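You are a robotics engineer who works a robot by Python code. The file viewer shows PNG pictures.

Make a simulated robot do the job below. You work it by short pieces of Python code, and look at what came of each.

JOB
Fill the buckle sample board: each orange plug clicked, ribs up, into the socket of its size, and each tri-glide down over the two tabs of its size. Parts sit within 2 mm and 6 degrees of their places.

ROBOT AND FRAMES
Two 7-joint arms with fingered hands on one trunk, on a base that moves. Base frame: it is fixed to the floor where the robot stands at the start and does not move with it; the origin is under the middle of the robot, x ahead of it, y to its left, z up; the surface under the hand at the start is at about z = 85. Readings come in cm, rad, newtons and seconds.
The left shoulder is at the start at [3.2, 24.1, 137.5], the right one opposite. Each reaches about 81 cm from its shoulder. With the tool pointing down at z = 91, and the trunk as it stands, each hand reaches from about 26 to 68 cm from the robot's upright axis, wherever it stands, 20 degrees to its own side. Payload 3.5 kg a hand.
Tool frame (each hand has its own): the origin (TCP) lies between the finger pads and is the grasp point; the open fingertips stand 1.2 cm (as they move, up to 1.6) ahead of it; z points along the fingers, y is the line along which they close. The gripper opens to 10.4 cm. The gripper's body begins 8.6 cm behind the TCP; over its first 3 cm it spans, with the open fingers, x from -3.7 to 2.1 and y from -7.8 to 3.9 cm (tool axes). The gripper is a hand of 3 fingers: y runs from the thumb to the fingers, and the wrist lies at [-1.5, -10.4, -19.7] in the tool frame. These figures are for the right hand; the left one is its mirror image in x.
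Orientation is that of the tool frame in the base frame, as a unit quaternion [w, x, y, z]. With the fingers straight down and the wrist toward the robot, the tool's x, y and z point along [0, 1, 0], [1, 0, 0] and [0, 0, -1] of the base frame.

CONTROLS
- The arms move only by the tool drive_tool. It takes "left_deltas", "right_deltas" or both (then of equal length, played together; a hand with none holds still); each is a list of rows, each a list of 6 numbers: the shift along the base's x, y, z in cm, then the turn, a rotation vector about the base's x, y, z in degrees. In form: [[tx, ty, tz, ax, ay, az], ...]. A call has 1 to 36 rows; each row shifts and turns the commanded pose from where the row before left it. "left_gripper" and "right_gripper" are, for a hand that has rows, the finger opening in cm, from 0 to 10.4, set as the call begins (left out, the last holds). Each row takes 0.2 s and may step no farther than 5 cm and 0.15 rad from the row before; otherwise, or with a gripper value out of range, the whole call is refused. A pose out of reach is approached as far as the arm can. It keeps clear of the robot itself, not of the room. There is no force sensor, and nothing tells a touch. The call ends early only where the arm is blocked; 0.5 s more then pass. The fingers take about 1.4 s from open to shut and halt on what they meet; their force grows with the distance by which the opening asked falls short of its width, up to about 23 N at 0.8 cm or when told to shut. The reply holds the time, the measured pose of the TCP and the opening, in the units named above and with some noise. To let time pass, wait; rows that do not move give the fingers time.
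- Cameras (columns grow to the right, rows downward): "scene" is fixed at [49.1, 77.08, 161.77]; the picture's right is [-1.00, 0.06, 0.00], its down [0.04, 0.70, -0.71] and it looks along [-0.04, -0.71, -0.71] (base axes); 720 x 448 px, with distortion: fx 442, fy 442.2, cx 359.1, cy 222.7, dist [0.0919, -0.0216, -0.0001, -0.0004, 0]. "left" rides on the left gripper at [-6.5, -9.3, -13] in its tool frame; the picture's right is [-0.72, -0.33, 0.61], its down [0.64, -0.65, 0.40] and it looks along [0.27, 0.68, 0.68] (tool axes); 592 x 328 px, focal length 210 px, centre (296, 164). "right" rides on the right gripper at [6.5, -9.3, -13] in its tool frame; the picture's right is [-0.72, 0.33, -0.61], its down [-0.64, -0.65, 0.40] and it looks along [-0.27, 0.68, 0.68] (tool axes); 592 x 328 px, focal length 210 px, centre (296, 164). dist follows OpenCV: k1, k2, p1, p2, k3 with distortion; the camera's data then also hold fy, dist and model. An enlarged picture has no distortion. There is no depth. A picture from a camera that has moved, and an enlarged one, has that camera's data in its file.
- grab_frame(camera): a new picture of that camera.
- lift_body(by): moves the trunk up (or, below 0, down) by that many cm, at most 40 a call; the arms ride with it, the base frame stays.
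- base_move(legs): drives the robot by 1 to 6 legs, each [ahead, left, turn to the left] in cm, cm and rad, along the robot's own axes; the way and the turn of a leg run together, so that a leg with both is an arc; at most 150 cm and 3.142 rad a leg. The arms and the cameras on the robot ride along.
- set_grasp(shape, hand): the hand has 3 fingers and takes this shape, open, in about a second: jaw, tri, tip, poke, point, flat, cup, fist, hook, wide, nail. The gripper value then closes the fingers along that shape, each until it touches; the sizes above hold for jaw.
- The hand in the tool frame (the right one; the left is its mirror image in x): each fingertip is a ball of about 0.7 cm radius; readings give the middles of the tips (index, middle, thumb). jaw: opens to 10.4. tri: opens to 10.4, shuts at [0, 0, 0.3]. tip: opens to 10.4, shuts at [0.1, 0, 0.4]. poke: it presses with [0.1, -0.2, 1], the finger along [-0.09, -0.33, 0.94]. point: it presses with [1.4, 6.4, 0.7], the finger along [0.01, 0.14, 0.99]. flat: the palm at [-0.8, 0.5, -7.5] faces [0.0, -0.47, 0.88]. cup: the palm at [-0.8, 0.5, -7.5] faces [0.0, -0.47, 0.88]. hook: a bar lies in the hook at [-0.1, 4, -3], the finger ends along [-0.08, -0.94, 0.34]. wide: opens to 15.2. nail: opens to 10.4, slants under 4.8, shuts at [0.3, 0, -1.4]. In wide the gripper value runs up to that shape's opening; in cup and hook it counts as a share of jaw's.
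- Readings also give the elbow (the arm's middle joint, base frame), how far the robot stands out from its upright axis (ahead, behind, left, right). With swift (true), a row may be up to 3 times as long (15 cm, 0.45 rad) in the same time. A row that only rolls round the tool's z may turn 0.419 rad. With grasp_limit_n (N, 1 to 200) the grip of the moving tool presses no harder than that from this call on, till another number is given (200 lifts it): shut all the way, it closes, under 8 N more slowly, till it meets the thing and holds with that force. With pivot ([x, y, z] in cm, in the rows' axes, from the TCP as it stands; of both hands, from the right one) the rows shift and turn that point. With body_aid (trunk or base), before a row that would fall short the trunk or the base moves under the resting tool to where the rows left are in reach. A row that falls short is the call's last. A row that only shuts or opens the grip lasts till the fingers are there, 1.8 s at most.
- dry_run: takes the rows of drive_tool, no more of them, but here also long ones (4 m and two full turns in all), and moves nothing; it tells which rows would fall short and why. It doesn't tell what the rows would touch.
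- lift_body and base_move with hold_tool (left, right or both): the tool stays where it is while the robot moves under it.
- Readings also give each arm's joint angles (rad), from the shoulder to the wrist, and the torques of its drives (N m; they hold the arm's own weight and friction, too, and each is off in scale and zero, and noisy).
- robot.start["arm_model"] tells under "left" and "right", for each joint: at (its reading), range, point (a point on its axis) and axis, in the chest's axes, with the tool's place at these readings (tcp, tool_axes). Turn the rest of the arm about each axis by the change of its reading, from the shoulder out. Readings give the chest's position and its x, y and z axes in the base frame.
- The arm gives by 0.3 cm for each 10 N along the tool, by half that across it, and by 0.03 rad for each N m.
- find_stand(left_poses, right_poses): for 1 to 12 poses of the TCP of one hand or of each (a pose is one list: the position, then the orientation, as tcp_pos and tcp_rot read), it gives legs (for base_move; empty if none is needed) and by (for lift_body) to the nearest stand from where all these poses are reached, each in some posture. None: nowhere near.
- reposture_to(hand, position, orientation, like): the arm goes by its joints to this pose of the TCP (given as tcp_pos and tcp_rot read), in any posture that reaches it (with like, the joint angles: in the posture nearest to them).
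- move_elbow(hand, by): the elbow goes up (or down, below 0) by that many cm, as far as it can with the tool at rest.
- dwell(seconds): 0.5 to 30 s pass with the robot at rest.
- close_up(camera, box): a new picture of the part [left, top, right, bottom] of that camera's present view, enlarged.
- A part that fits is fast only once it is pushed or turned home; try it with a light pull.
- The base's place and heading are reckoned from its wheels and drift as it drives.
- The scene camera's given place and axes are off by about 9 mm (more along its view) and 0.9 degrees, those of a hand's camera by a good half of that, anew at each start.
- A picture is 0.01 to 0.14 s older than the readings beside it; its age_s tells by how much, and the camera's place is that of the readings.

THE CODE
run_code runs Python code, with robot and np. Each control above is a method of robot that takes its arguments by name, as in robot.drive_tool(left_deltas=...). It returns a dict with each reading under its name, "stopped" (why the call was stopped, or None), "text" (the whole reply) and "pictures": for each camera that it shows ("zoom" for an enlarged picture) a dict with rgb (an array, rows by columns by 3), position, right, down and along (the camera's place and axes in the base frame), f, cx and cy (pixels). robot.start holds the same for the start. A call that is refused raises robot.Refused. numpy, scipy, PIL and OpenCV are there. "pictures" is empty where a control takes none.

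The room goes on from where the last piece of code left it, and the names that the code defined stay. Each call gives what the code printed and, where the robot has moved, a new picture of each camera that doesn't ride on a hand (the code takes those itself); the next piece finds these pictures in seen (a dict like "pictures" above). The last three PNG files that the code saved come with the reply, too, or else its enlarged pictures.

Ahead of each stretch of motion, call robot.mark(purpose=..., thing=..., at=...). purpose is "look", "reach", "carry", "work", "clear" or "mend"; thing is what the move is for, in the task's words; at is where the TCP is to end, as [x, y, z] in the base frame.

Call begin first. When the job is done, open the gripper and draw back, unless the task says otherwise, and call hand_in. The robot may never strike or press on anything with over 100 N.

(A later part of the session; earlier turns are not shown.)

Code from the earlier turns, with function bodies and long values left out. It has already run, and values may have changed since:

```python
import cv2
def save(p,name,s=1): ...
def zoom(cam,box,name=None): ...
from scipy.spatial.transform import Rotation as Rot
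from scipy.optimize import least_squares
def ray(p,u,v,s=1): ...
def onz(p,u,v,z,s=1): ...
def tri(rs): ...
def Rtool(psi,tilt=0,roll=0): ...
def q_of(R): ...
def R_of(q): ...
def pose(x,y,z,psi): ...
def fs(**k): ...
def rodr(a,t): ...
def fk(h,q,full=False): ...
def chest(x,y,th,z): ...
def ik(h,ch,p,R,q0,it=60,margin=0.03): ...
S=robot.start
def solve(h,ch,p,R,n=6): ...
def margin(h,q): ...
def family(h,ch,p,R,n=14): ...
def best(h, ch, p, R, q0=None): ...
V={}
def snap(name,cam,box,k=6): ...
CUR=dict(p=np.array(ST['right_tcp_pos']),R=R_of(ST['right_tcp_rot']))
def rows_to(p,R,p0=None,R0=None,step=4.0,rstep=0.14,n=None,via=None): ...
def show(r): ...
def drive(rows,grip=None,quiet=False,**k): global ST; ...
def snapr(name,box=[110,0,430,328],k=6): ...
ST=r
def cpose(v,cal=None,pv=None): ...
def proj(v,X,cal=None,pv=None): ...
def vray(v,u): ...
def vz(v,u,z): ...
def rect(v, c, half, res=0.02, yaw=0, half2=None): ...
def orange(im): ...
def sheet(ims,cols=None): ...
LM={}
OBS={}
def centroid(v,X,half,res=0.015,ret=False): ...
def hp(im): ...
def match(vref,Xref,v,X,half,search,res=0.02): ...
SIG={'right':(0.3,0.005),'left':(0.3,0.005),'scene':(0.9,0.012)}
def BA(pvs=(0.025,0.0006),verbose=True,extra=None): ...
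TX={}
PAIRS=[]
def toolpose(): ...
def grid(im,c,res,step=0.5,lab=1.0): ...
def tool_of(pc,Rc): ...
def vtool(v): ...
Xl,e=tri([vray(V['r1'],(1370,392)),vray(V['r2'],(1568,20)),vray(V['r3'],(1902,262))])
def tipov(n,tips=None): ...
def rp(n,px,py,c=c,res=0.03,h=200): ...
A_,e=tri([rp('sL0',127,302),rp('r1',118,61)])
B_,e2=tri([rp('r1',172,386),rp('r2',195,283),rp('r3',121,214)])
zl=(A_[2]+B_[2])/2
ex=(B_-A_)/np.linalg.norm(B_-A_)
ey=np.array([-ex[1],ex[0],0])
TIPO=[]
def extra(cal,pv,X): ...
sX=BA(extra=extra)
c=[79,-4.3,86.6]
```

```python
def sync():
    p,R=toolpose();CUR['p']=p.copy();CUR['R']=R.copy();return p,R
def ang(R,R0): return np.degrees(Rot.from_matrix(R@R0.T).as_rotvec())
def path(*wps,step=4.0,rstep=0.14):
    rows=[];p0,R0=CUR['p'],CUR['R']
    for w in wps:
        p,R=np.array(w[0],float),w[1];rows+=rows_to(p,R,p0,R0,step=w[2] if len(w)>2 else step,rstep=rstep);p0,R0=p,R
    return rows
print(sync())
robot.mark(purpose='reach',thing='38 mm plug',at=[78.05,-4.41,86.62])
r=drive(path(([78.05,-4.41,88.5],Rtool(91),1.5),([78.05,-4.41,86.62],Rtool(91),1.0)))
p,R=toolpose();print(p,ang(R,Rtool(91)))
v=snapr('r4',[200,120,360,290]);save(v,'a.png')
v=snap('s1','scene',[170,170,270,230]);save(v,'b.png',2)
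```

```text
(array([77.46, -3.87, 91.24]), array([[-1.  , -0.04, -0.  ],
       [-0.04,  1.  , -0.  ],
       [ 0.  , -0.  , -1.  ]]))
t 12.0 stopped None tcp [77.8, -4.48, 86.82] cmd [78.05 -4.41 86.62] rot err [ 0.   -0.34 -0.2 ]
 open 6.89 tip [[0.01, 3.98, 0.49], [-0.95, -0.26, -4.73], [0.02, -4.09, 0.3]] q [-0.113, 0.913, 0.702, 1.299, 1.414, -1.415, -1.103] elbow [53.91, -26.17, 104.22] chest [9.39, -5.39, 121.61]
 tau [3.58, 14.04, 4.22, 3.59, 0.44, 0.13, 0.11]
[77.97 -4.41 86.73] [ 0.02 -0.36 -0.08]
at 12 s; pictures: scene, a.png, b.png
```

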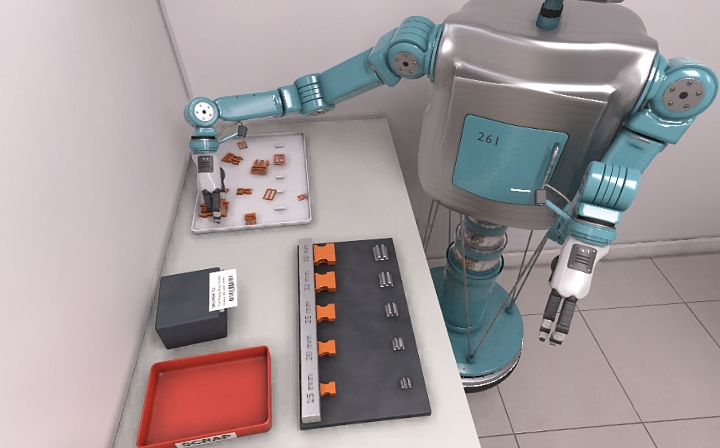

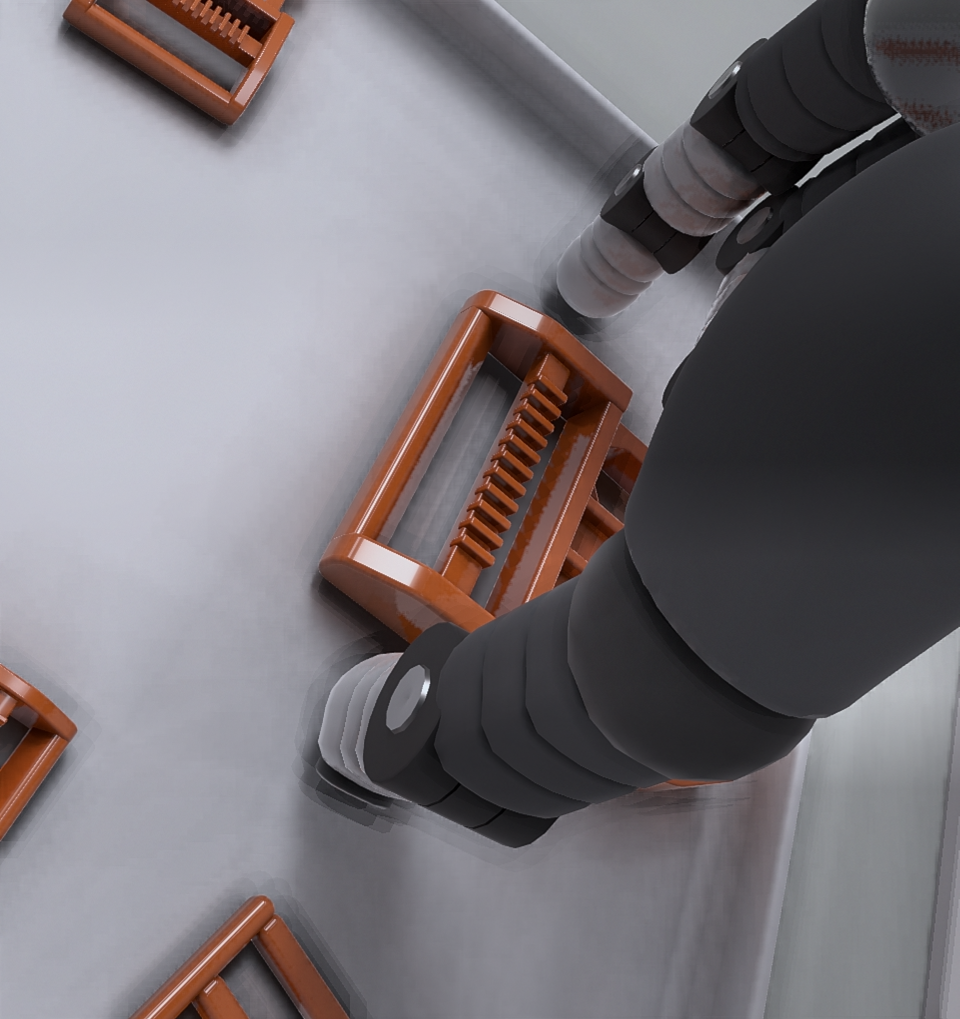

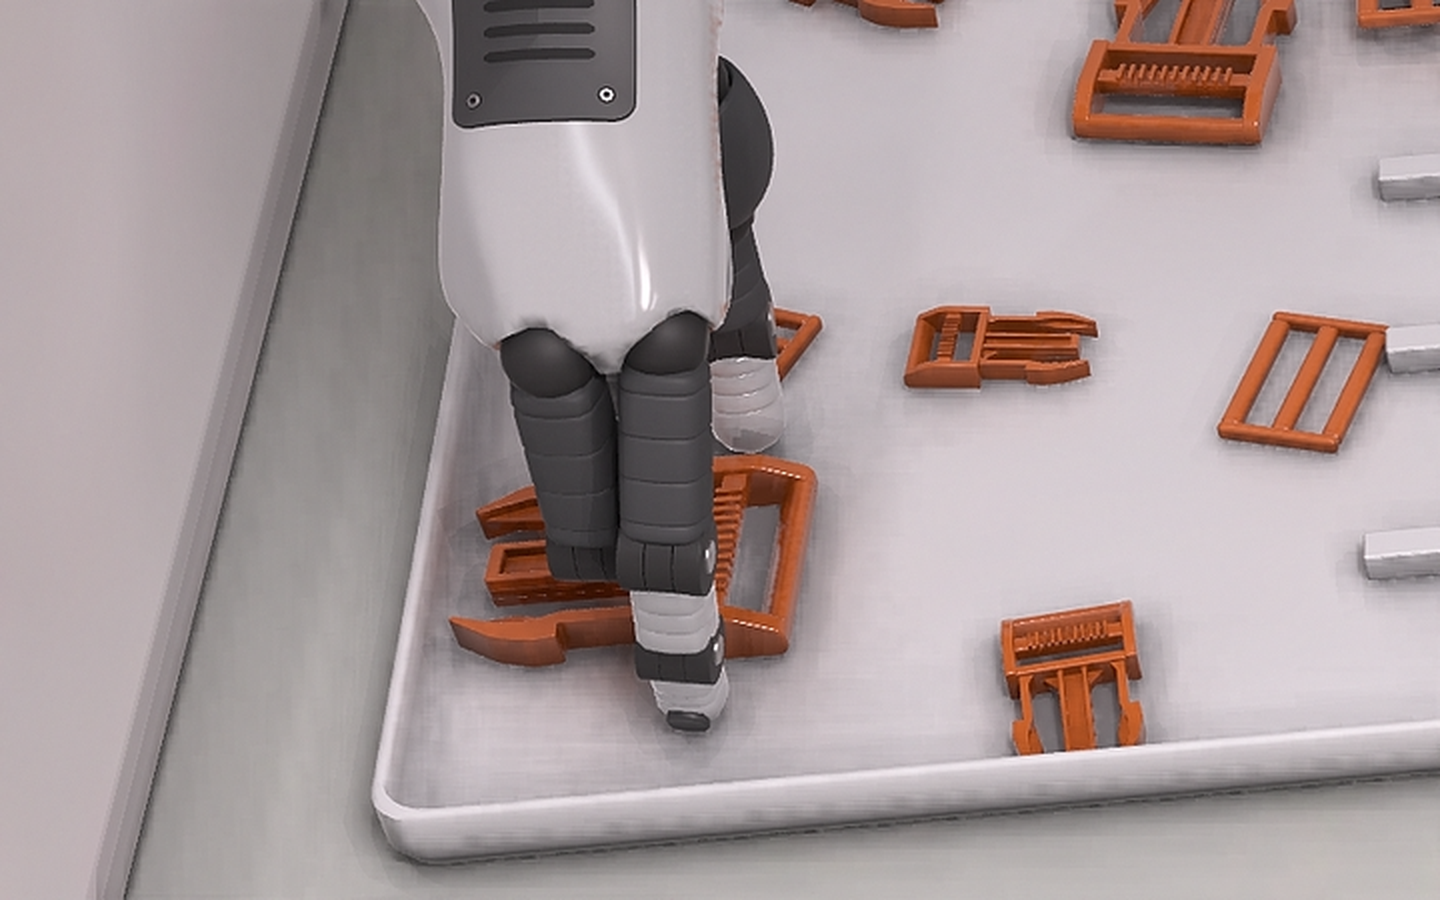

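```python
print(tri([vray(V['r4'],(600,277)),vray(V['s1'],(691/2,692/2))]), p+R@np.array(ST['right_fingertips'][0]))
print(tri([vray(V['r4'],(385,722)),vray(V['s1'],(750/2,416/2))]), p+R@np.array(ST['right_fingertips'][2]))
def tipdraw(v,p,R,tips,r=0.7,s=2):
    im=cv2.resize(v['rgb'],None,fx=s,fy=s,interpolation=cv2.INTER_CUBIC)
    for t in [tips[0],tips[2]]:
        X=p+R@np.array(t);pc,Rc=cpose(v);d=X-pc;d/=np.linalg.norm(d);a=np.cross(d,[0.3,0.5,0.8]);a/=np.linalg.norm(a);b=np.cross(d,a)
        for c in proj(v,X+r*(np.outer(np.cos(np.arange(0,6.3,0.2)),a)+np.outer(np.sin(np.arange(0,6.3,0.2)),b))): cv2.circle(im,tuple(((c+0.5)*s-0.5).round().astype(int)),1,(255,0,0),-1)
    return im
save(sheet([tipdraw(V['s1'],p,R,ST['right_fingertips'],s=3)[500:1200,700:1400],tipdraw(V['r4'],p,R,ST['right_fingertips'],s=1)[150:850,200:900]]),'a.png')
```

```text
(array([77.93, -0.23, 86.2 ]), [0.012992182030962108, 0.01299218203097525]) [77.9  -0.43 86.24]
(array([77.92, -8.3 , 86.35]), [0.022560436154797827, 0.022560436154823046]) [78.02 -8.5  86.43]
at 12 s; pictures: a.png
```

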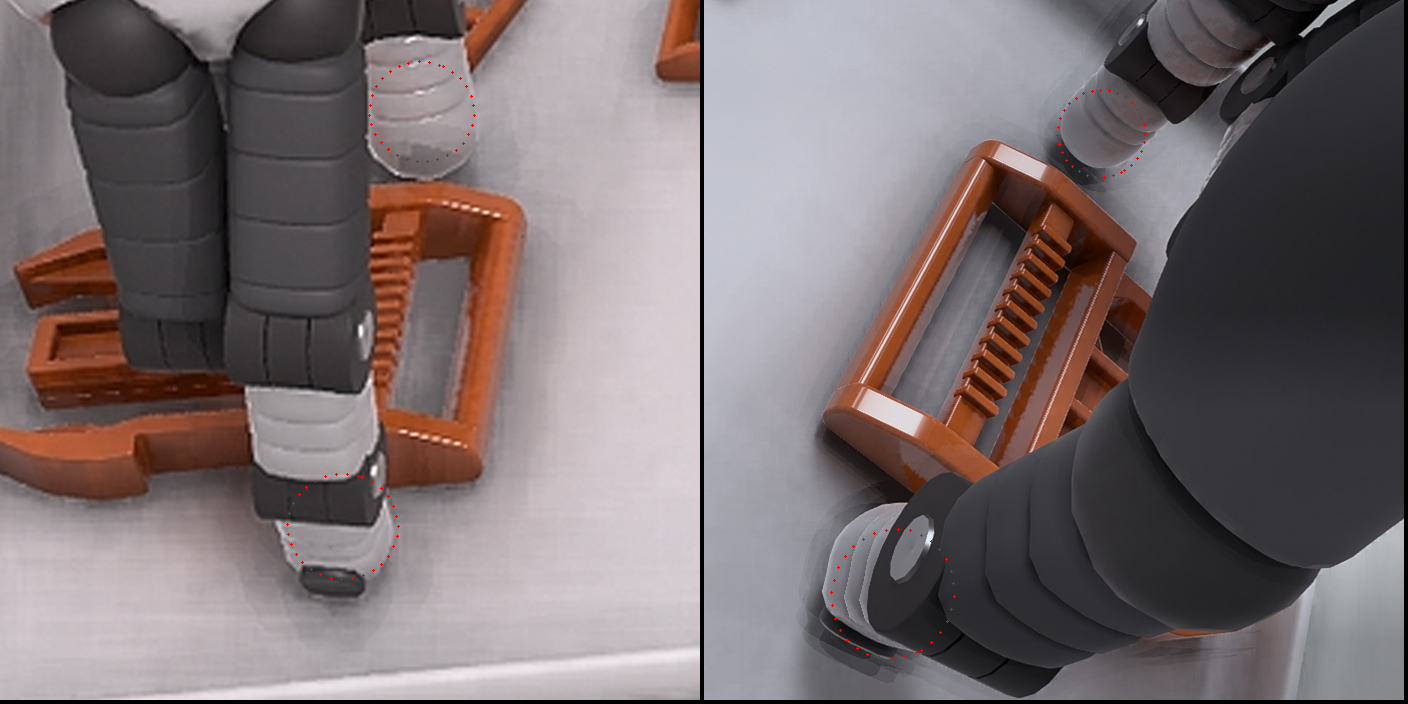

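```python
r=drive([[0,-0.12,-0.22,0,0,0]],quiet=True)
r=drive([[0]*6],grip=0)
p,R=toolpose();print(p,ang(R,Rtool(91)))
v=snapr('r5',[200,120,360,290]);v=snap('s2','scene',[170,170,270,230])
save(sheet([tipdraw(V['s2'],p,R,ST['right_fingertips'],s=3)[500:1200,700:1400],tipdraw(V['r5'],p,R,ST['right_fingertips'],s=1)[150:850,200:900]]),'a.png')
```

```text
t 13.5 stopped None tcp [77.82, -4.46, 86.73] cmd [78.05 -4.53 86.4 ] rot err [ 0.23 -0.23 -0.2 ]
 open 5.94 tip [[0.01, 3.66, 0.4], [-0.95, -0.26, -4.73], [0.05, -3.36, 0.29]] q [-0.115, 0.909, 0.705, 1.293, 1.415, -1.412, -1.112] elbow [53.98, -25.96, 104.3] chest [9.36, -5.39, 121.62]
 tau [2.96, 13.52, 3.28, 2.68, 0.07, -0.09, 0.07]
[77.9  -4.58 86.49] [ 0.11 -0.24 -0.12]
at 13 s; pictures: scene, a.png
```

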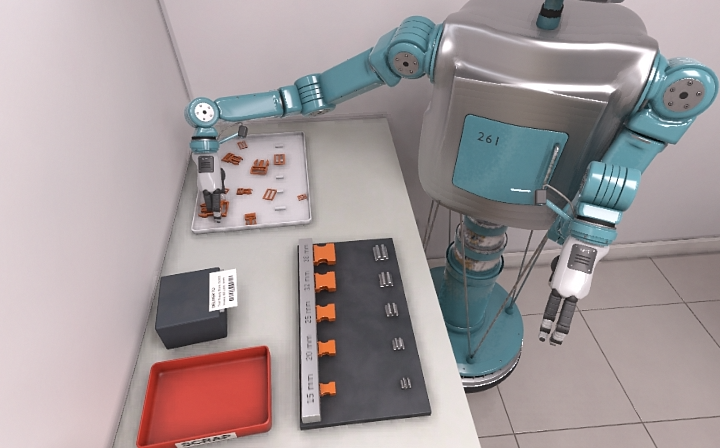

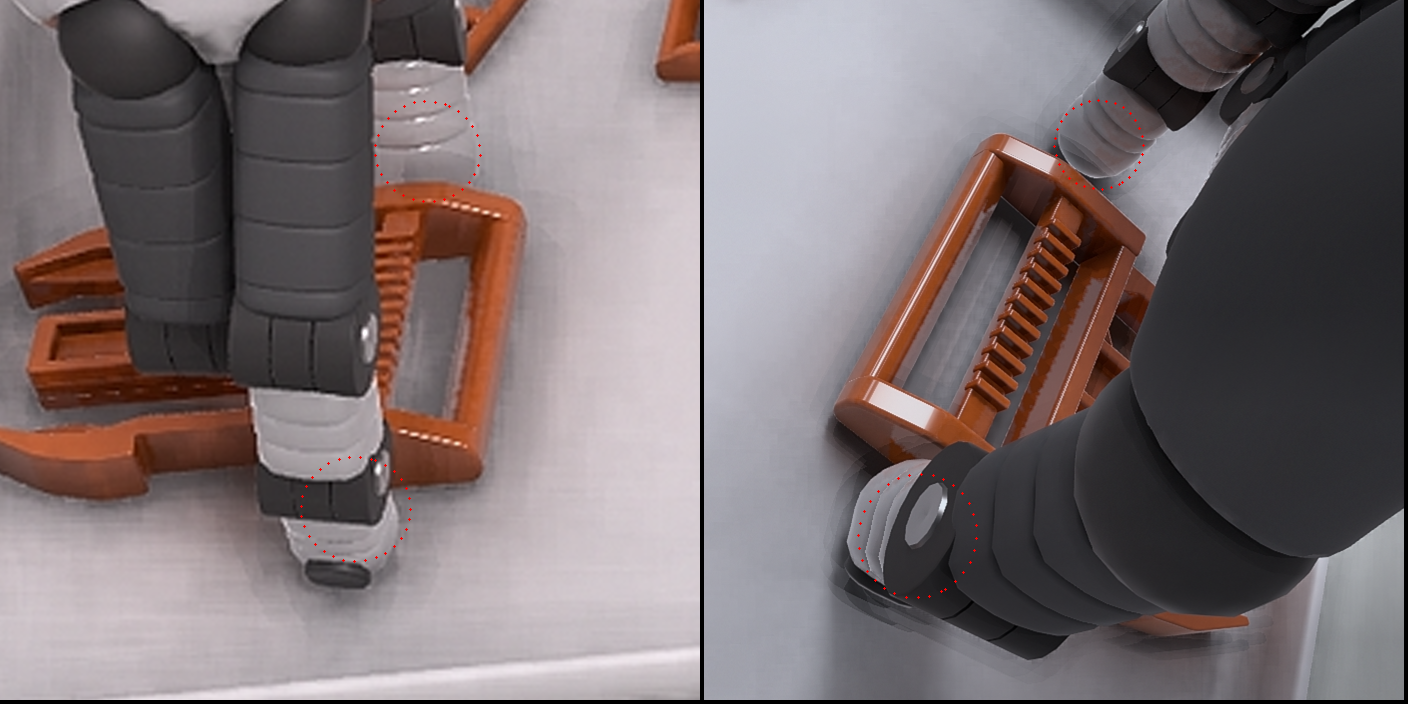

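```python
r=drive([[0,0,0.2,0,0,0],[0]*6,[0]*6,[0]*6])
p,R=toolpose();print(p,ang(R,Rtool(91)))
v=snapr('r5',[200,120,360,290]);v=snap('s2','scene',[170,170,270,230])
save(sheet([tipdraw(V['s2'],p,R,ST['right_fingertips'],s=3)[500:1200,700:1400],tipdraw(V['r5'],p,R,ST['right_fingertips'],s=1)[150:850,200:900]]),'a.png')
```

```text
t 14.8 stopped None tcp [77.82, -4.48, 86.75] cmd [78.05 -4.53 86.6 ] rot err [ 0.12 -0.23 -0.2 ]
 open 4.3 tip [[0.08, 3.1, 0.45], [-0.88, -0.32, -5.28], [-0.02, -2.66, 0.31]] q [-0.115, 0.909, 0.703, 1.297, 1.414, -1.414, -1.108] elbow [53.98, -25.96, 104.3] chest [9.38, -5.4, 121.61]
 tau [3.94, 14.4, 3.66, 3.28, 0.46, 0.06, 0.08]
[77.88 -4.61 86.53] [ 0.07 -0.24 -0.12]
at 15 s; pictures: scene, a.png
```

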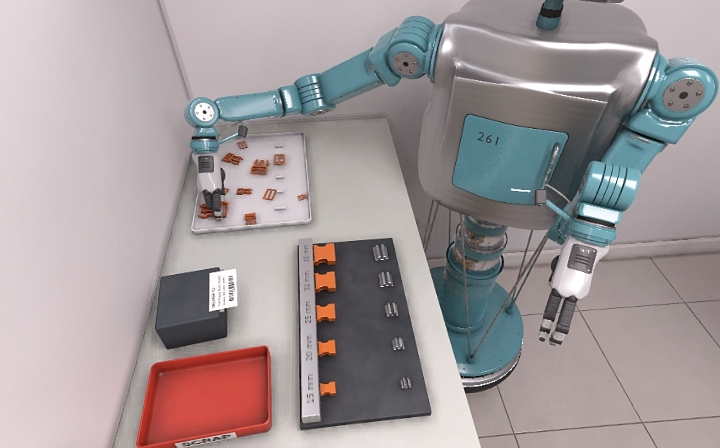

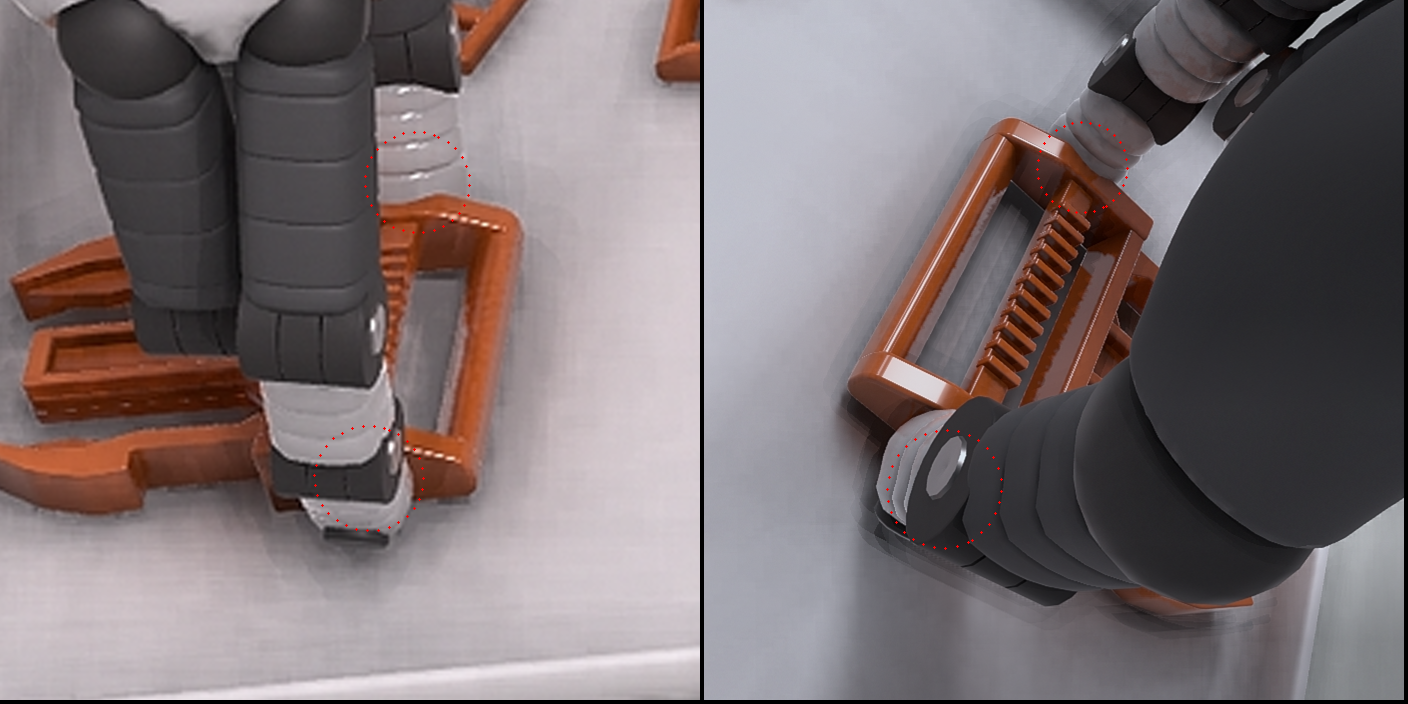

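```python
ims=[]
for c in [[52.5,13.5,88.0],[52.3,21,87.9]]:
    ims+=[grid(rect(V[n],c,3.2,0.012),c,0.012) for n in ['sB0','r0','r1']]
save(sheet(ims,3),'a.png')
v=V['r0'];u=proj(v,[50.5,21,87.5]);x0,y0=(u-[150,130]).astype(int);save(cv2.resize(v['rgb'][y0:y0+260,x0:x0+300],None,fx=4,fy=4,interpolation=cv2.INTER_CUBIC),'b.png');print(x0,y0)
```

```text
744 1178
at 15 s; pictures: a.png, b.png
```

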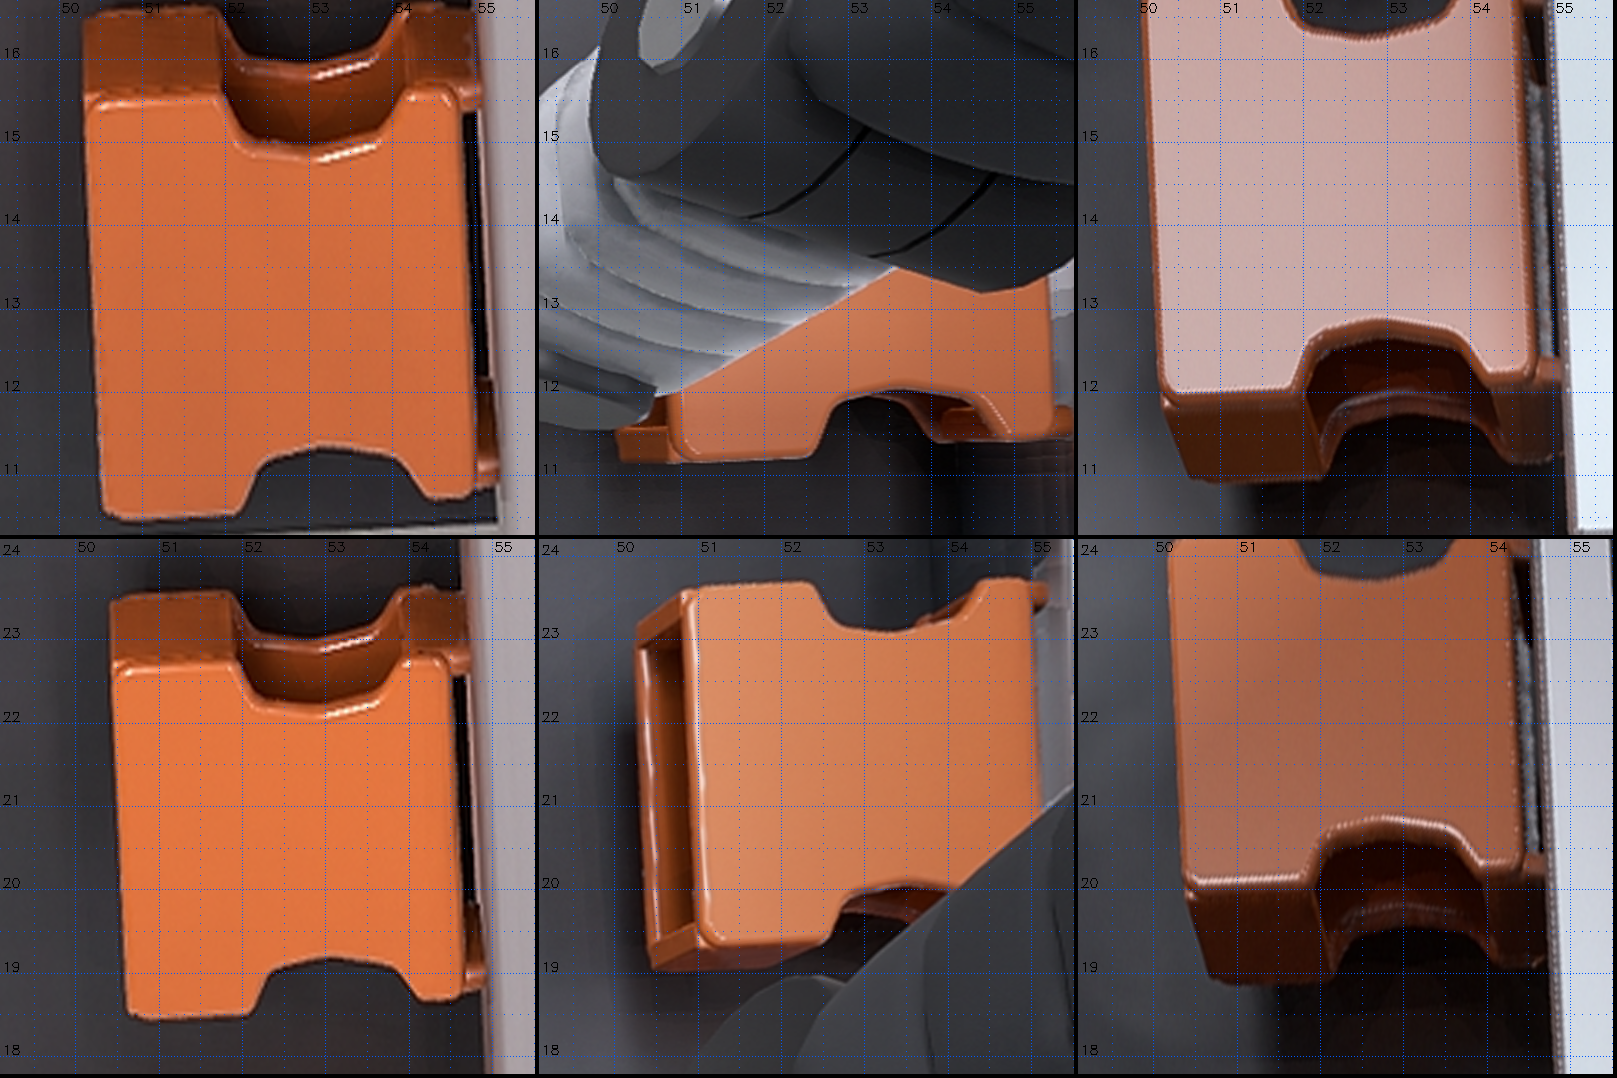

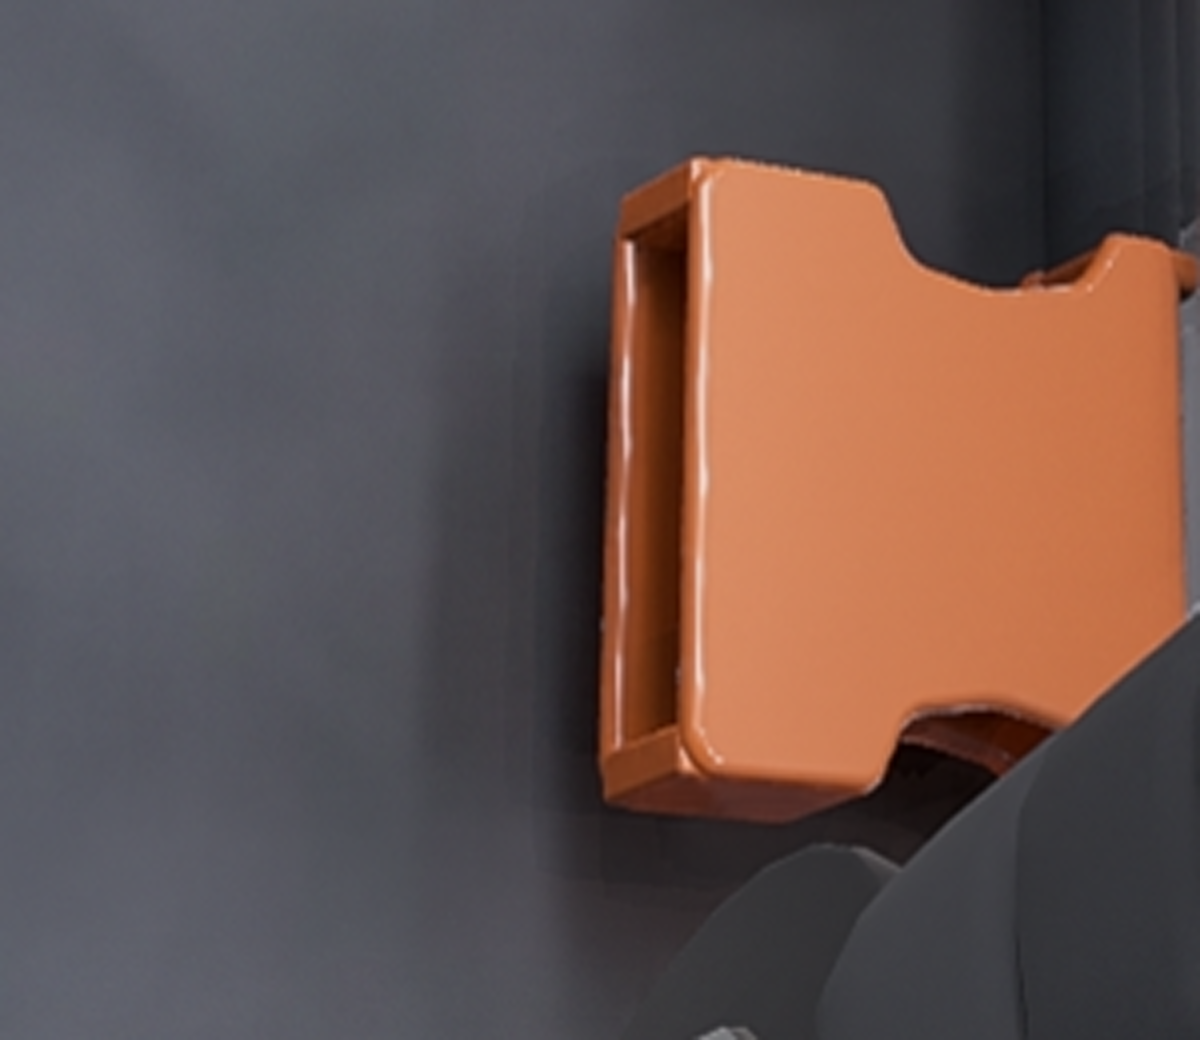

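```python
from scipy.ndimage import map_coordinates
from scipy.spatial import ConvexHull
def rbox(x0,x1,y0,y1,z0,z1,r):
    P=[]
    for sx,x in((-1,x0+r),(1,x1-r)):
        for sy,y in((-1,y0+r),(1,y1-r)):
            for sz,z in((-1,z0+r),(1,z1-r)):
                for d in[(1,0,0),(0,1,0),(0,0,1),(.707,.707,0),(.707,0,.707),(0,.707,.707),(.577,.577,.577)]: P.append([x+r*sx*d[0],y+r*sy*d[1],z+r*sz*d[2]])
    return np.array(P)
def prism_z(xy,z0,z1): return np.array([[x,y,z] for x,y in xy for z in(z0,z1)])
def prism_y(xz,y0,y1): return np.array([[x,y,z] for x,z in xz for y in(y0,y1)])
def mir(P): return P*[1,-1,1]
def plug_model(s):
    W,Lb,T,Lp,tp,Lt,Wt,yo,yt,ww=[s[k] for k in 'W Lb T Lp tp Lt Wt yo yt ww'.split()];h=T/2;w=W/2;zr=s['zr']*h
    wall=prism_y([(0,-h*.92),(0,h*.92),(-.04,h),(-.55*Lb,h),(-.92*Lb,zr),(-.975*Lb,zr-.12*T),(-Lb,(zr-h)/2),(-.975*Lb,-h*.82),(-.92*Lb,-h),(-.04,-h)],w-ww,w)
    rear=prism_y([(-.87*Lb,zr-.05*T),(-.93*Lb,zr-.04*T),(-.975*Lb,zr-.14*T),(-Lb,(zr-h)/2),(-.975*Lb,-h*.82),(-.92*Lb,-h),(-.83*Lb,-h),(-.8*Lb,(zr-h)/2)],-w+ww,w-ww)
    front=rbox(-.13*Lb,0,-w+ww,w-ww,-h*.8,h*.8,0.04);lad=rbox(-.53*Lb,-.33*Lb,-w+ww,w-ww,-h*.5,h*.6,0.04)
    ys=s['ys'];st=s['st'];xb=s['xb']*Lp
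    stem=prism_z([(0,ys),(xb,ys),(xb,ys-st),(0,ys-st)],-tp/2,tp/2)
    barb=prism_z([(xb,ys-st),(xb,yo-.02*w),(xb+.22*(Lp-xb),yo),(xb+.55*(Lp-xb),yo-.3*(yo-yt)),(Lp,yt+.02),(Lp,yt-.02),(xb+.4*(Lp-xb),ys-st)],-tp/2,tp/2)
    ton=rbox(0,Lt,-Wt/2,Wt/2,-tp/2,tp/2,0.03)
    # pieces, with a test of which of their outline points count
    al=lambda X:np.ones(len(X),bool)
    return [(wall,lambda X:np.abs(X[:,1])>w-ww*0.3),(mir(wall),lambda X:np.abs(X[:,1])>w-ww*0.3),(rear,lambda X:X[:,0]<-.9*Lb),(front,None),(lad,None),(stem,lambda X:np.abs(X[:,1])>ys-st*.3),(mir(stem),lambda X:np.abs(X[:,1])>ys-st*.3),
      (barb,lambda X:(np.abs(X[:,1])>ys-st*.3)|(X[:,0]>.97*Lp)),(mir(barb),lambda X:(np.abs(X[:,1])>ys-st*.3)|(X[:,0]>.97*Lp)),(ton,lambda X:X[:,0]>.25*Lt),(rbox(-.9*Lb,0,-w+.1,w-.1,-h*.9,-h*.1,0.02),None)]
def sock_model(s):
    W,T,L=s['W'],s['T'],s['L']
    return [(rbox(0,L,-W/2,W/2,-T/2,T/2,0.07*T),lambda X:X[:,0]<0.88*L),(rbox(L*.9,2.7*L,-W*.4,W*.4,-T/2,T/2,0.07*T),None)]
def chroma(v):
    if 'ch' not in v:
        f=v['rgb'].astype(np.float32);v['ch']=f[...,0]-0.5*(f[...,1]+f[...,2])*1.0;v['om']=orange(v['rgb'])
    return v['ch'],v['om']
def sil(v,model,p,R,ds=3.0):
    H=[]
    for P,t in model:
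        U=proj(v,P@R.T+p);h=ConvexHull(U);H.append((U,h.vertices,h.equations))
    out=[]
    for k,((P,t),(U,ix,eq)) in enumerate(zip(model,H)):
        if t is None: continue
        for a,b in zip(ix,np.roll(ix,-1)):
            L=np.linalg.norm(U[b]-U[a])
            if L<2: continue
            n=max(1,int(L/ds));al=(np.arange(n)+.5)/n;u=U[a]+np.outer(al,U[b]-U[a]);X=P[a]+np.outer(al,P[b]-P[a]);e=(U[b]-U[a])/L;nr=np.array([e[1],-e[0]])
            ok=t(X)
            for j,(U2,_,eq2) in enumerate(H):
                if j!=k:
                    for dd in(1.0,4.0): ok&=((u+dd*nr)@eq2[:,:2].T+eq2[:,2]).max(1)>0
            out+=[(k,a,b,al[i],*u[i],*nr) for i in np.nonzero(ok)[0]]
    return np.array(out)
def edges(v,Sx,search):
    ch,om=chroma(v);ts=np.arange(-search-4,search+4.01,0.5);xy=Sx[:,None,4:6]+ts[None,:,None]*Sx[:,None,6:8]
    C=map_coordinates(ch,[xy[...,1],xy[...,0]],order=1,cval=np.nan);O=map_coordinates(om,[xy[...,1],xy[...,0]],order=1,cval=np.nan);d=np.full(len(Sx),np.nan)
    for i in range(len(Sx)):
        if np.isnan(C[i]).any(): continue
        c=np.nonzero((O[i,:-1]>=.5)&(O[i,1:]<.5))[0];c=c[(c>=8)&(c<len(ts)-8)]
        if not len(c): continue
        j=c[np.argmin(np.abs(ts[c]))];ci,co=C[i,j-5],C[i,j+5]
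        if ci-co<18 or O[i,j-5]<.7 or O[i,j+6]>.3: continue
        m=(ci+co)/2;seg=C[i,j-5:j+6];k=np.nonzero((seg[:-1]>=m)&(seg[1:]<m))[0]
        if len(k): k=k[-1];d[i]=ts[j-5+k]+0.5*(seg[k]-m)/(seg[k]-seg[k+1])
    if v.get('mask') is not None:
        u=Sx[:,4:6].round().astype(int);u=np.clip(u,0,np.array(ch.shape[::-1])-1);d[v['mask'][u[:,1],u[:,0]]>0]=np.nan
    return d
def mkR(yaw,pitch=0,roll=0): return Rot.from_euler('ZYX',[yaw,pitch,roll],degrees=True).as_matrix()
def fit(views,mf,s,x,free,sfree=(),prior=None,searches=(10,6,4,3,3),frames=None,verbose=True):
    """x = x y z yaw pitch roll; frames: per view (p,R) that the pose is given in"""
    x=np.array(x,float);s=dict(s);free=list(free);x00=x.copy();s00=dict(s)
    def un(a):
        xx=x.copy();xx[free]=a[:len(free)];ss=dict(s);ss.update(zip(sfree,a[len(free):]));return xx,ss
    def pr(xx,n):
        p,R=xx[:3],mkR(*xx[3:])
        if frames and frames.get(n) is not None: fp,fR=frames[n];return fp+fR@p,fR@R
        return p,R
    for se in searches:
        D=[]
        for n in views:
            v=V[n];Sx=sil(v,mf(s),*pr(x,n));d=edges(v,Sx,se);ok=np.isfinite(d);Sx=Sx[ok];D.append((n,Sx,Sx[:,4:6]+d[ok,None]*Sx[:,6:8]))
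        def f(a,raw=False):
            xx,ss=un(a);M=mf(ss);off=np.cumsum([0]+[len(P) for P,_ in M]);PP=np.vstack([P for P,_ in M]);r=[]
            for n,Sx,U in D:
                p,R=pr(xx,n);Q=proj(V[n],PP@R.T+p);k=Sx[:,0].astype(int);A=Q[off[k]+Sx[:,1].astype(int)];B=Q[off[k]+Sx[:,2].astype(int)]
                r.append(((A+(B-A)*Sx[:,3:4]-U)*Sx[:,6:8]).sum(1))
            if raw: return r
            e=np.concatenate(r);c=max(0.7,se/4);e=np.sign(e)*c*np.sqrt(np.log1p((e/c)**2))/2
            pri=[(xx[i]-x00[i])/sg for i,sg in (prior or {}).items() if not isinstance(i,str)]+[(ss[k]-s00[k])/(prior or {}).get(k,0.15*abs(s00[k])+0.01) for k in sfree]
            return np.r_[e,pri]
        sol=least_squares(f,np.r_[x[free],[s[k] for k in sfree]],x_scale='jac',max_nfev=15);res=f(sol.x,True);x,s=un(sol.x)
    sd=np.sqrt(np.diag(np.linalg.pinv(sol.jac.T@sol.jac)))
    if verbose: print('x',np.array2string(x,precision=3),'sd',np.array2string(sd[:len(free)],precision=3),{k:round(float(s[k]),3) for k in sfree},[(n,len(r),round(float(np.median(np.abs(r))),2)) for (n,_,_),r in zip(D,res) if len(r)])
    fit.last=(views,mf(s),{n:pr(x,n) for n in views},D)
    return x,s
def overlay(size=520,items=None,pad=25):
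    views,M,P,D=fit.last;ims=[]
    for n,Sx,U in D:
        v=V[n];p,R=P[n];Q=proj(v,np.vstack([a for a,_ in M])@R.T+p);c=(Q.min(0)+Q.max(0))/2;k=size/((Q.max(0)-Q.min(0)).max()+2*pad)
        im=cv2.warpAffine(v['rgb'],np.array([[k,0,size/2-k*c[0]],[0,k,size/2-k*c[1]]]),(size,size),flags=cv2.INTER_CUBIC)
        for u in sil(v,M,p,R,ds=4/k)[:,4:6]: cv2.circle(im,tuple(((u-c)*k+size/2).round().astype(int)),1,(0,255,255),-1)
        for u in U: cv2.circle(im,tuple(((u-c)*k+size/2).round().astype(int)),1,(0,0,255),-1)
        cv2.putText(im,n,(5,15),0,0.5,(255,255,0),1);ims.append(im)
    return ims
PS={38:dict(W=4.89,Lb=3.0,T=1.2,Lp=3.85,tp=0.8,Lt=3.35,Wt=1.04,yo=2.37,yt=1.6,ww=0.42,zr=0.25,ys=1.92,st=0.3,xb=0.44)}
SH='W Lb T Lp tp Lt Wt yo yt zr ys xb'.split()
x,PS[38]=fit(['sT0','r1','r2','r3','r4'],plug_model,PS[38],[79.2,-4.42,85.9,1,0,0],[0,1,2,3],SH)
save(sheet(overlay(),3),'a.png')
```

```text
x [79.218 -4.363 85.838  0.709  0.     0.   ] sd [0.023 0.008 0.014 0.111] {'W': 4.697, 'Lb': 2.662, 'T': 1.319, 'Lp': 4.008, 'tp': 0.816, 'Lt': 3.463, 'Wt': 0.872, 'yo': 2.325, 'yt': 1.695, 'zr': 0.217, 'ys': 1.87, 'xb': 0.454} [('sT0', 126, 1.27), ('r1', 189, 0.67), ('r2', 142, 0.38), ('r3', 156, 0.42), ('r4', 121, 0.62)]
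at 15 s; pictures: a.png
```

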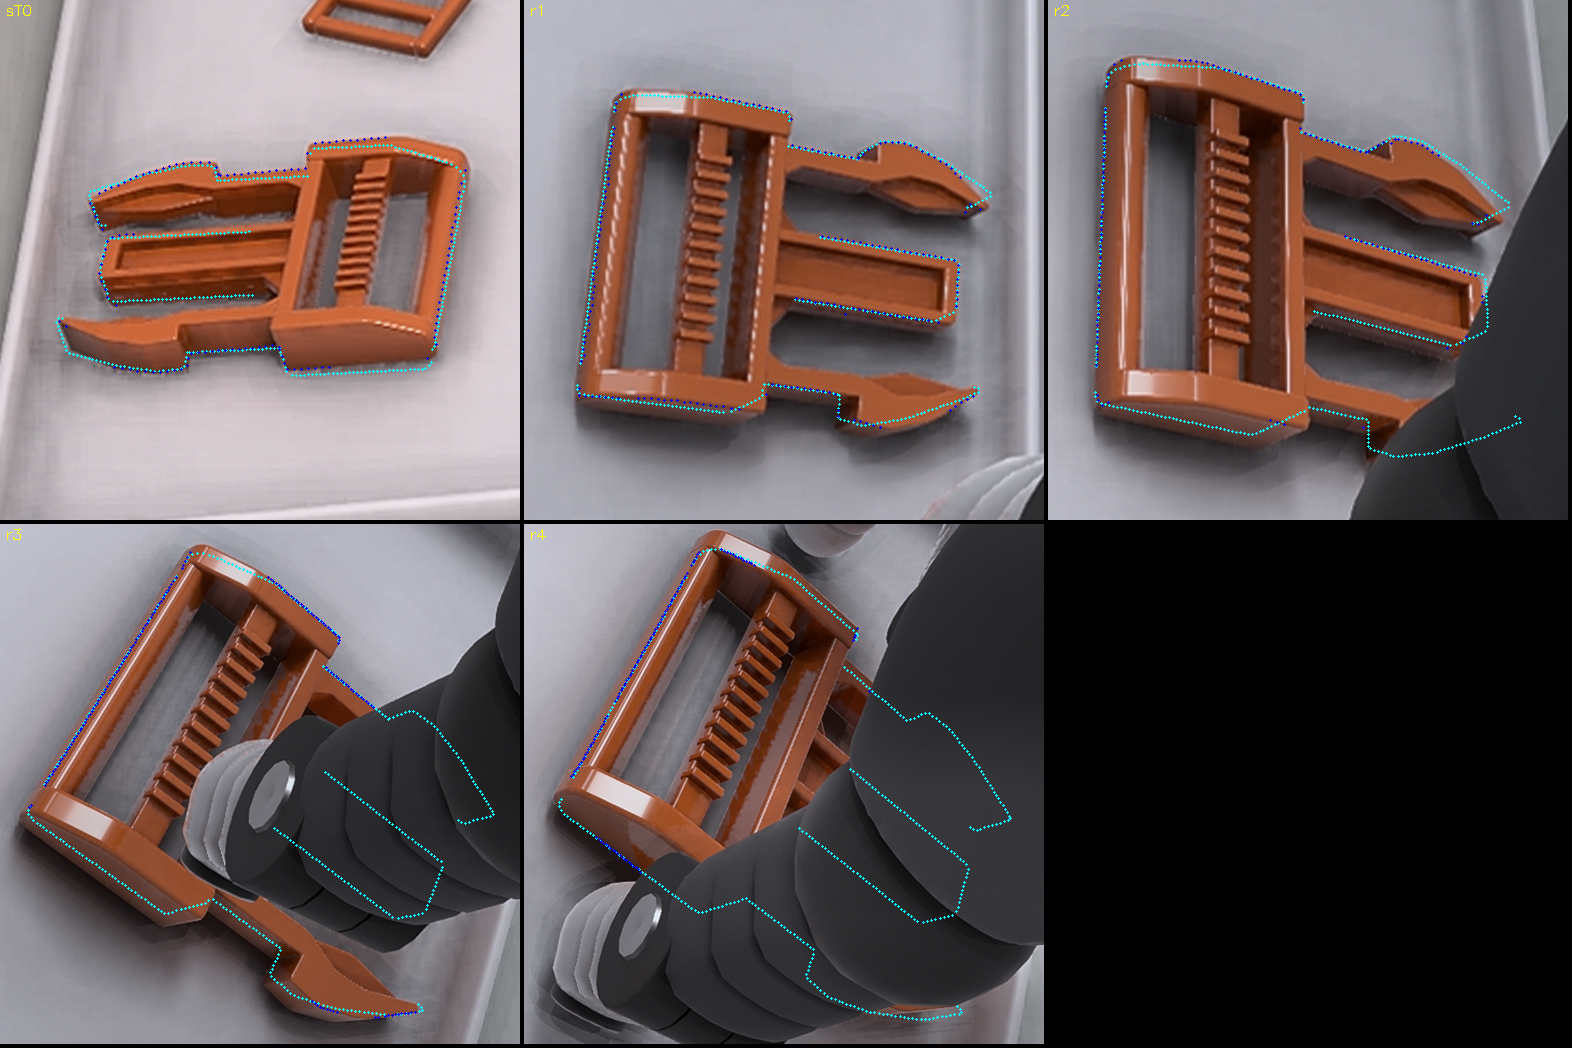

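```python
def sat(im):
    f=cv2.GaussianBlur(im.astype(np.float32),(0,0),0.7);return (f[...,0]-0.5*(f[...,1]+f[...,2]))/(f[...,0]+25)
ims=[]
for n,X in [('sT0',[79,-4.4,86]),('r3',[78,-4.4,86]),('r1',[52,14,88]),('r0',[52,21,88])]:
    v=V[n];u=proj(v,X).astype(int);c=v['rgb'][u[1]-190:u[1]+190,u[0]-190:u[0]+190] if n!='sT0' else cv2.resize(v['rgb'][u[1]-95:u[1]+95,u[0]-95:u[0]+95],None,fx=2,fy=2)
    ims+=[c,cv2.applyColorMap(np.clip((sat(c)+0.1)/0.6*255,0,255).astype(np.uint8),cv2.COLORMAP_JET)[...,::-1]]
save(sheet(ims,4),'a.png')
```

```text
at 15 s; pictures: a.png
```

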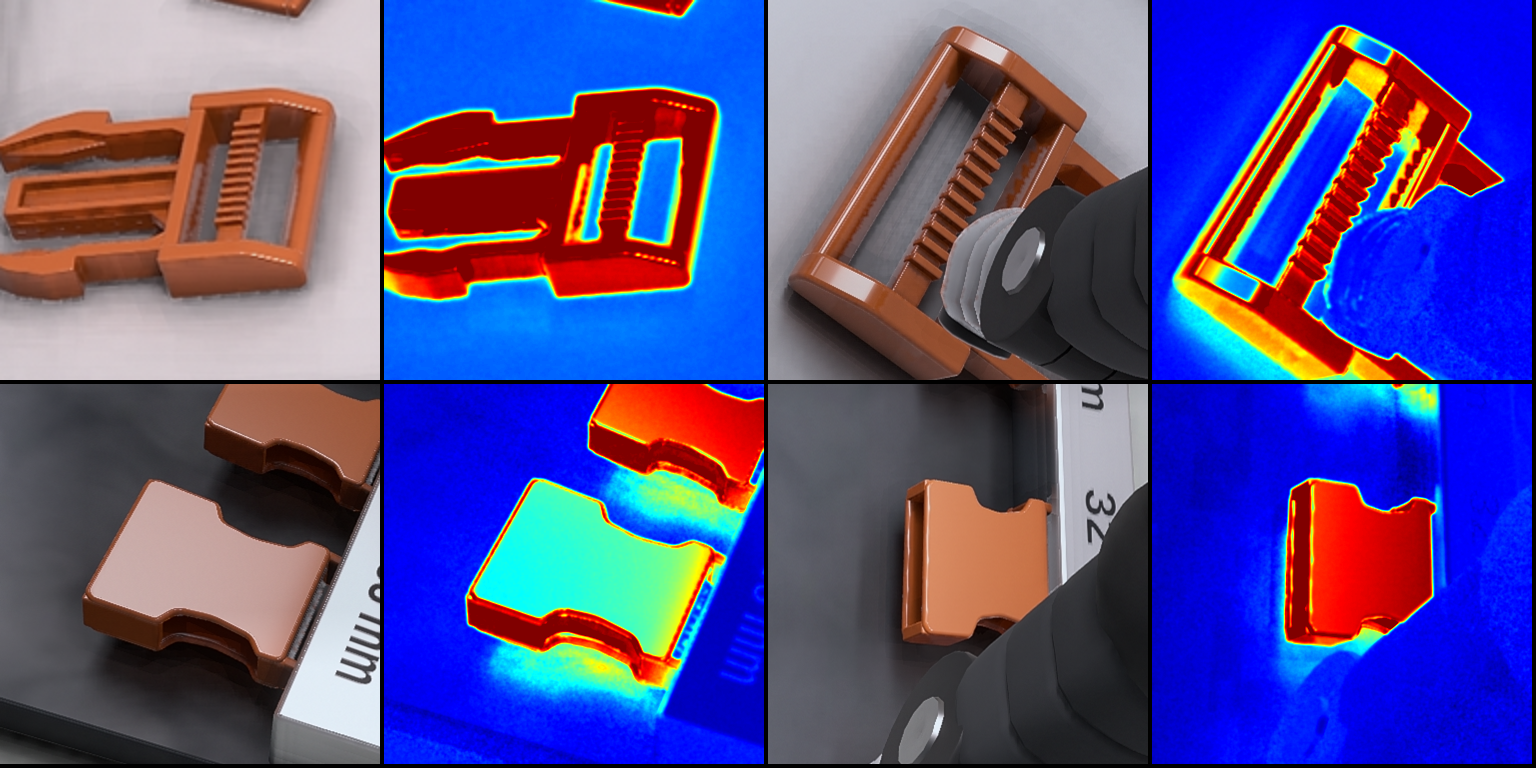

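```python
def edges(v,Sx,search):
    ch,om=chroma(v);ts=np.arange(-search-4,search+4.01,0.5);xy=Sx[:,None,4:6]+ts[None,:,None]*Sx[:,None,6:8]
    tg=Sx[:,None,[7,6]]*[1,-1]
    C=np.mean([map_coordinates(ch,[(xy+a*tg)[...,1],(xy+a*tg)[...,0]],order=1,cval=np.nan) for a in(-1,0,1)],0);d=np.full(len(Sx),np.nan)
    thr=24 if v['cam']=='scene' else 14
    for i in range(len(Sx)):
        c=C[i]
        if np.isnan(c).any(): continue
        js=np.arange(8,len(ts)-8);drop=c[js-2]-c[js+2];ok=(c[js+5]<thr)&(c[js+8]<thr)&(c[js-4]-c[js+5]>14)&(c[js-7]>thr)
        if not ok.any(): continue
        j=js[np.argmax(np.where(ok,np.minimum(drop,60)*np.exp(-0.5*(ts[js]/search)**2)+0.01*drop,-1e9))]
        seg=c[j-4:j+5];m=(seg[0]+seg[-1])/2;k=np.nonzero((seg[:-1]>=m)&(seg[1:]<m))[0]
        if len(k): k=k[-1];d[i]=ts[j-4+k]+0.5*(seg[k]-m)/(seg[k]-seg[k+1])
    if v.get('mask') is not None:
        u=Sx[:,4:6].round().astype(int);u=np.clip(u,0,np.array(ch.shape[::-1])-1);d[v['mask'][u[:,1],u[:,0]]>0]=np.nan
    return d
PS={38:dict(W=4.89,Lb=2.9,T=1.2,Lp=3.85,tp=0.8,Lt=3.35,Wt=1.04,yo=2.37,yt=1.6,ww=0.42,zr=0.25,ys=1.92,st=0.3,xb=0.44)}
x,PS[38]=fit(['sT0','r1','r2','r3','r4'],plug_model,PS[38],[79.2,-4.42,85.85,1,0,0],[0,1,2,3],SH,searches=(12,8,5,3,3))
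save(sheet(overlay(),3),'a.png')
```

```text
x [79.245 -4.434 85.848  0.245  0.     0.   ] sd [0.015 0.006 0.012 0.102] {'W': 5.037, 'Lb': 2.806, 'T': 0.968, 'Lp': 3.974, 'tp': 0.649, 'Lt': 3.455, 'Wt': 1.1, 'yo': 2.469, 'yt': 1.607, 'zr': 0.255, 'ys': 2.008, 'xb': 0.464} [('sT0', 189, 0.98), ('r1', 221, 0.44), ('r2', 217, 0.5), ('r3', 292, 0.54), ('r4', 61, 3.59)]
at 15 s; pictures: a.png
```

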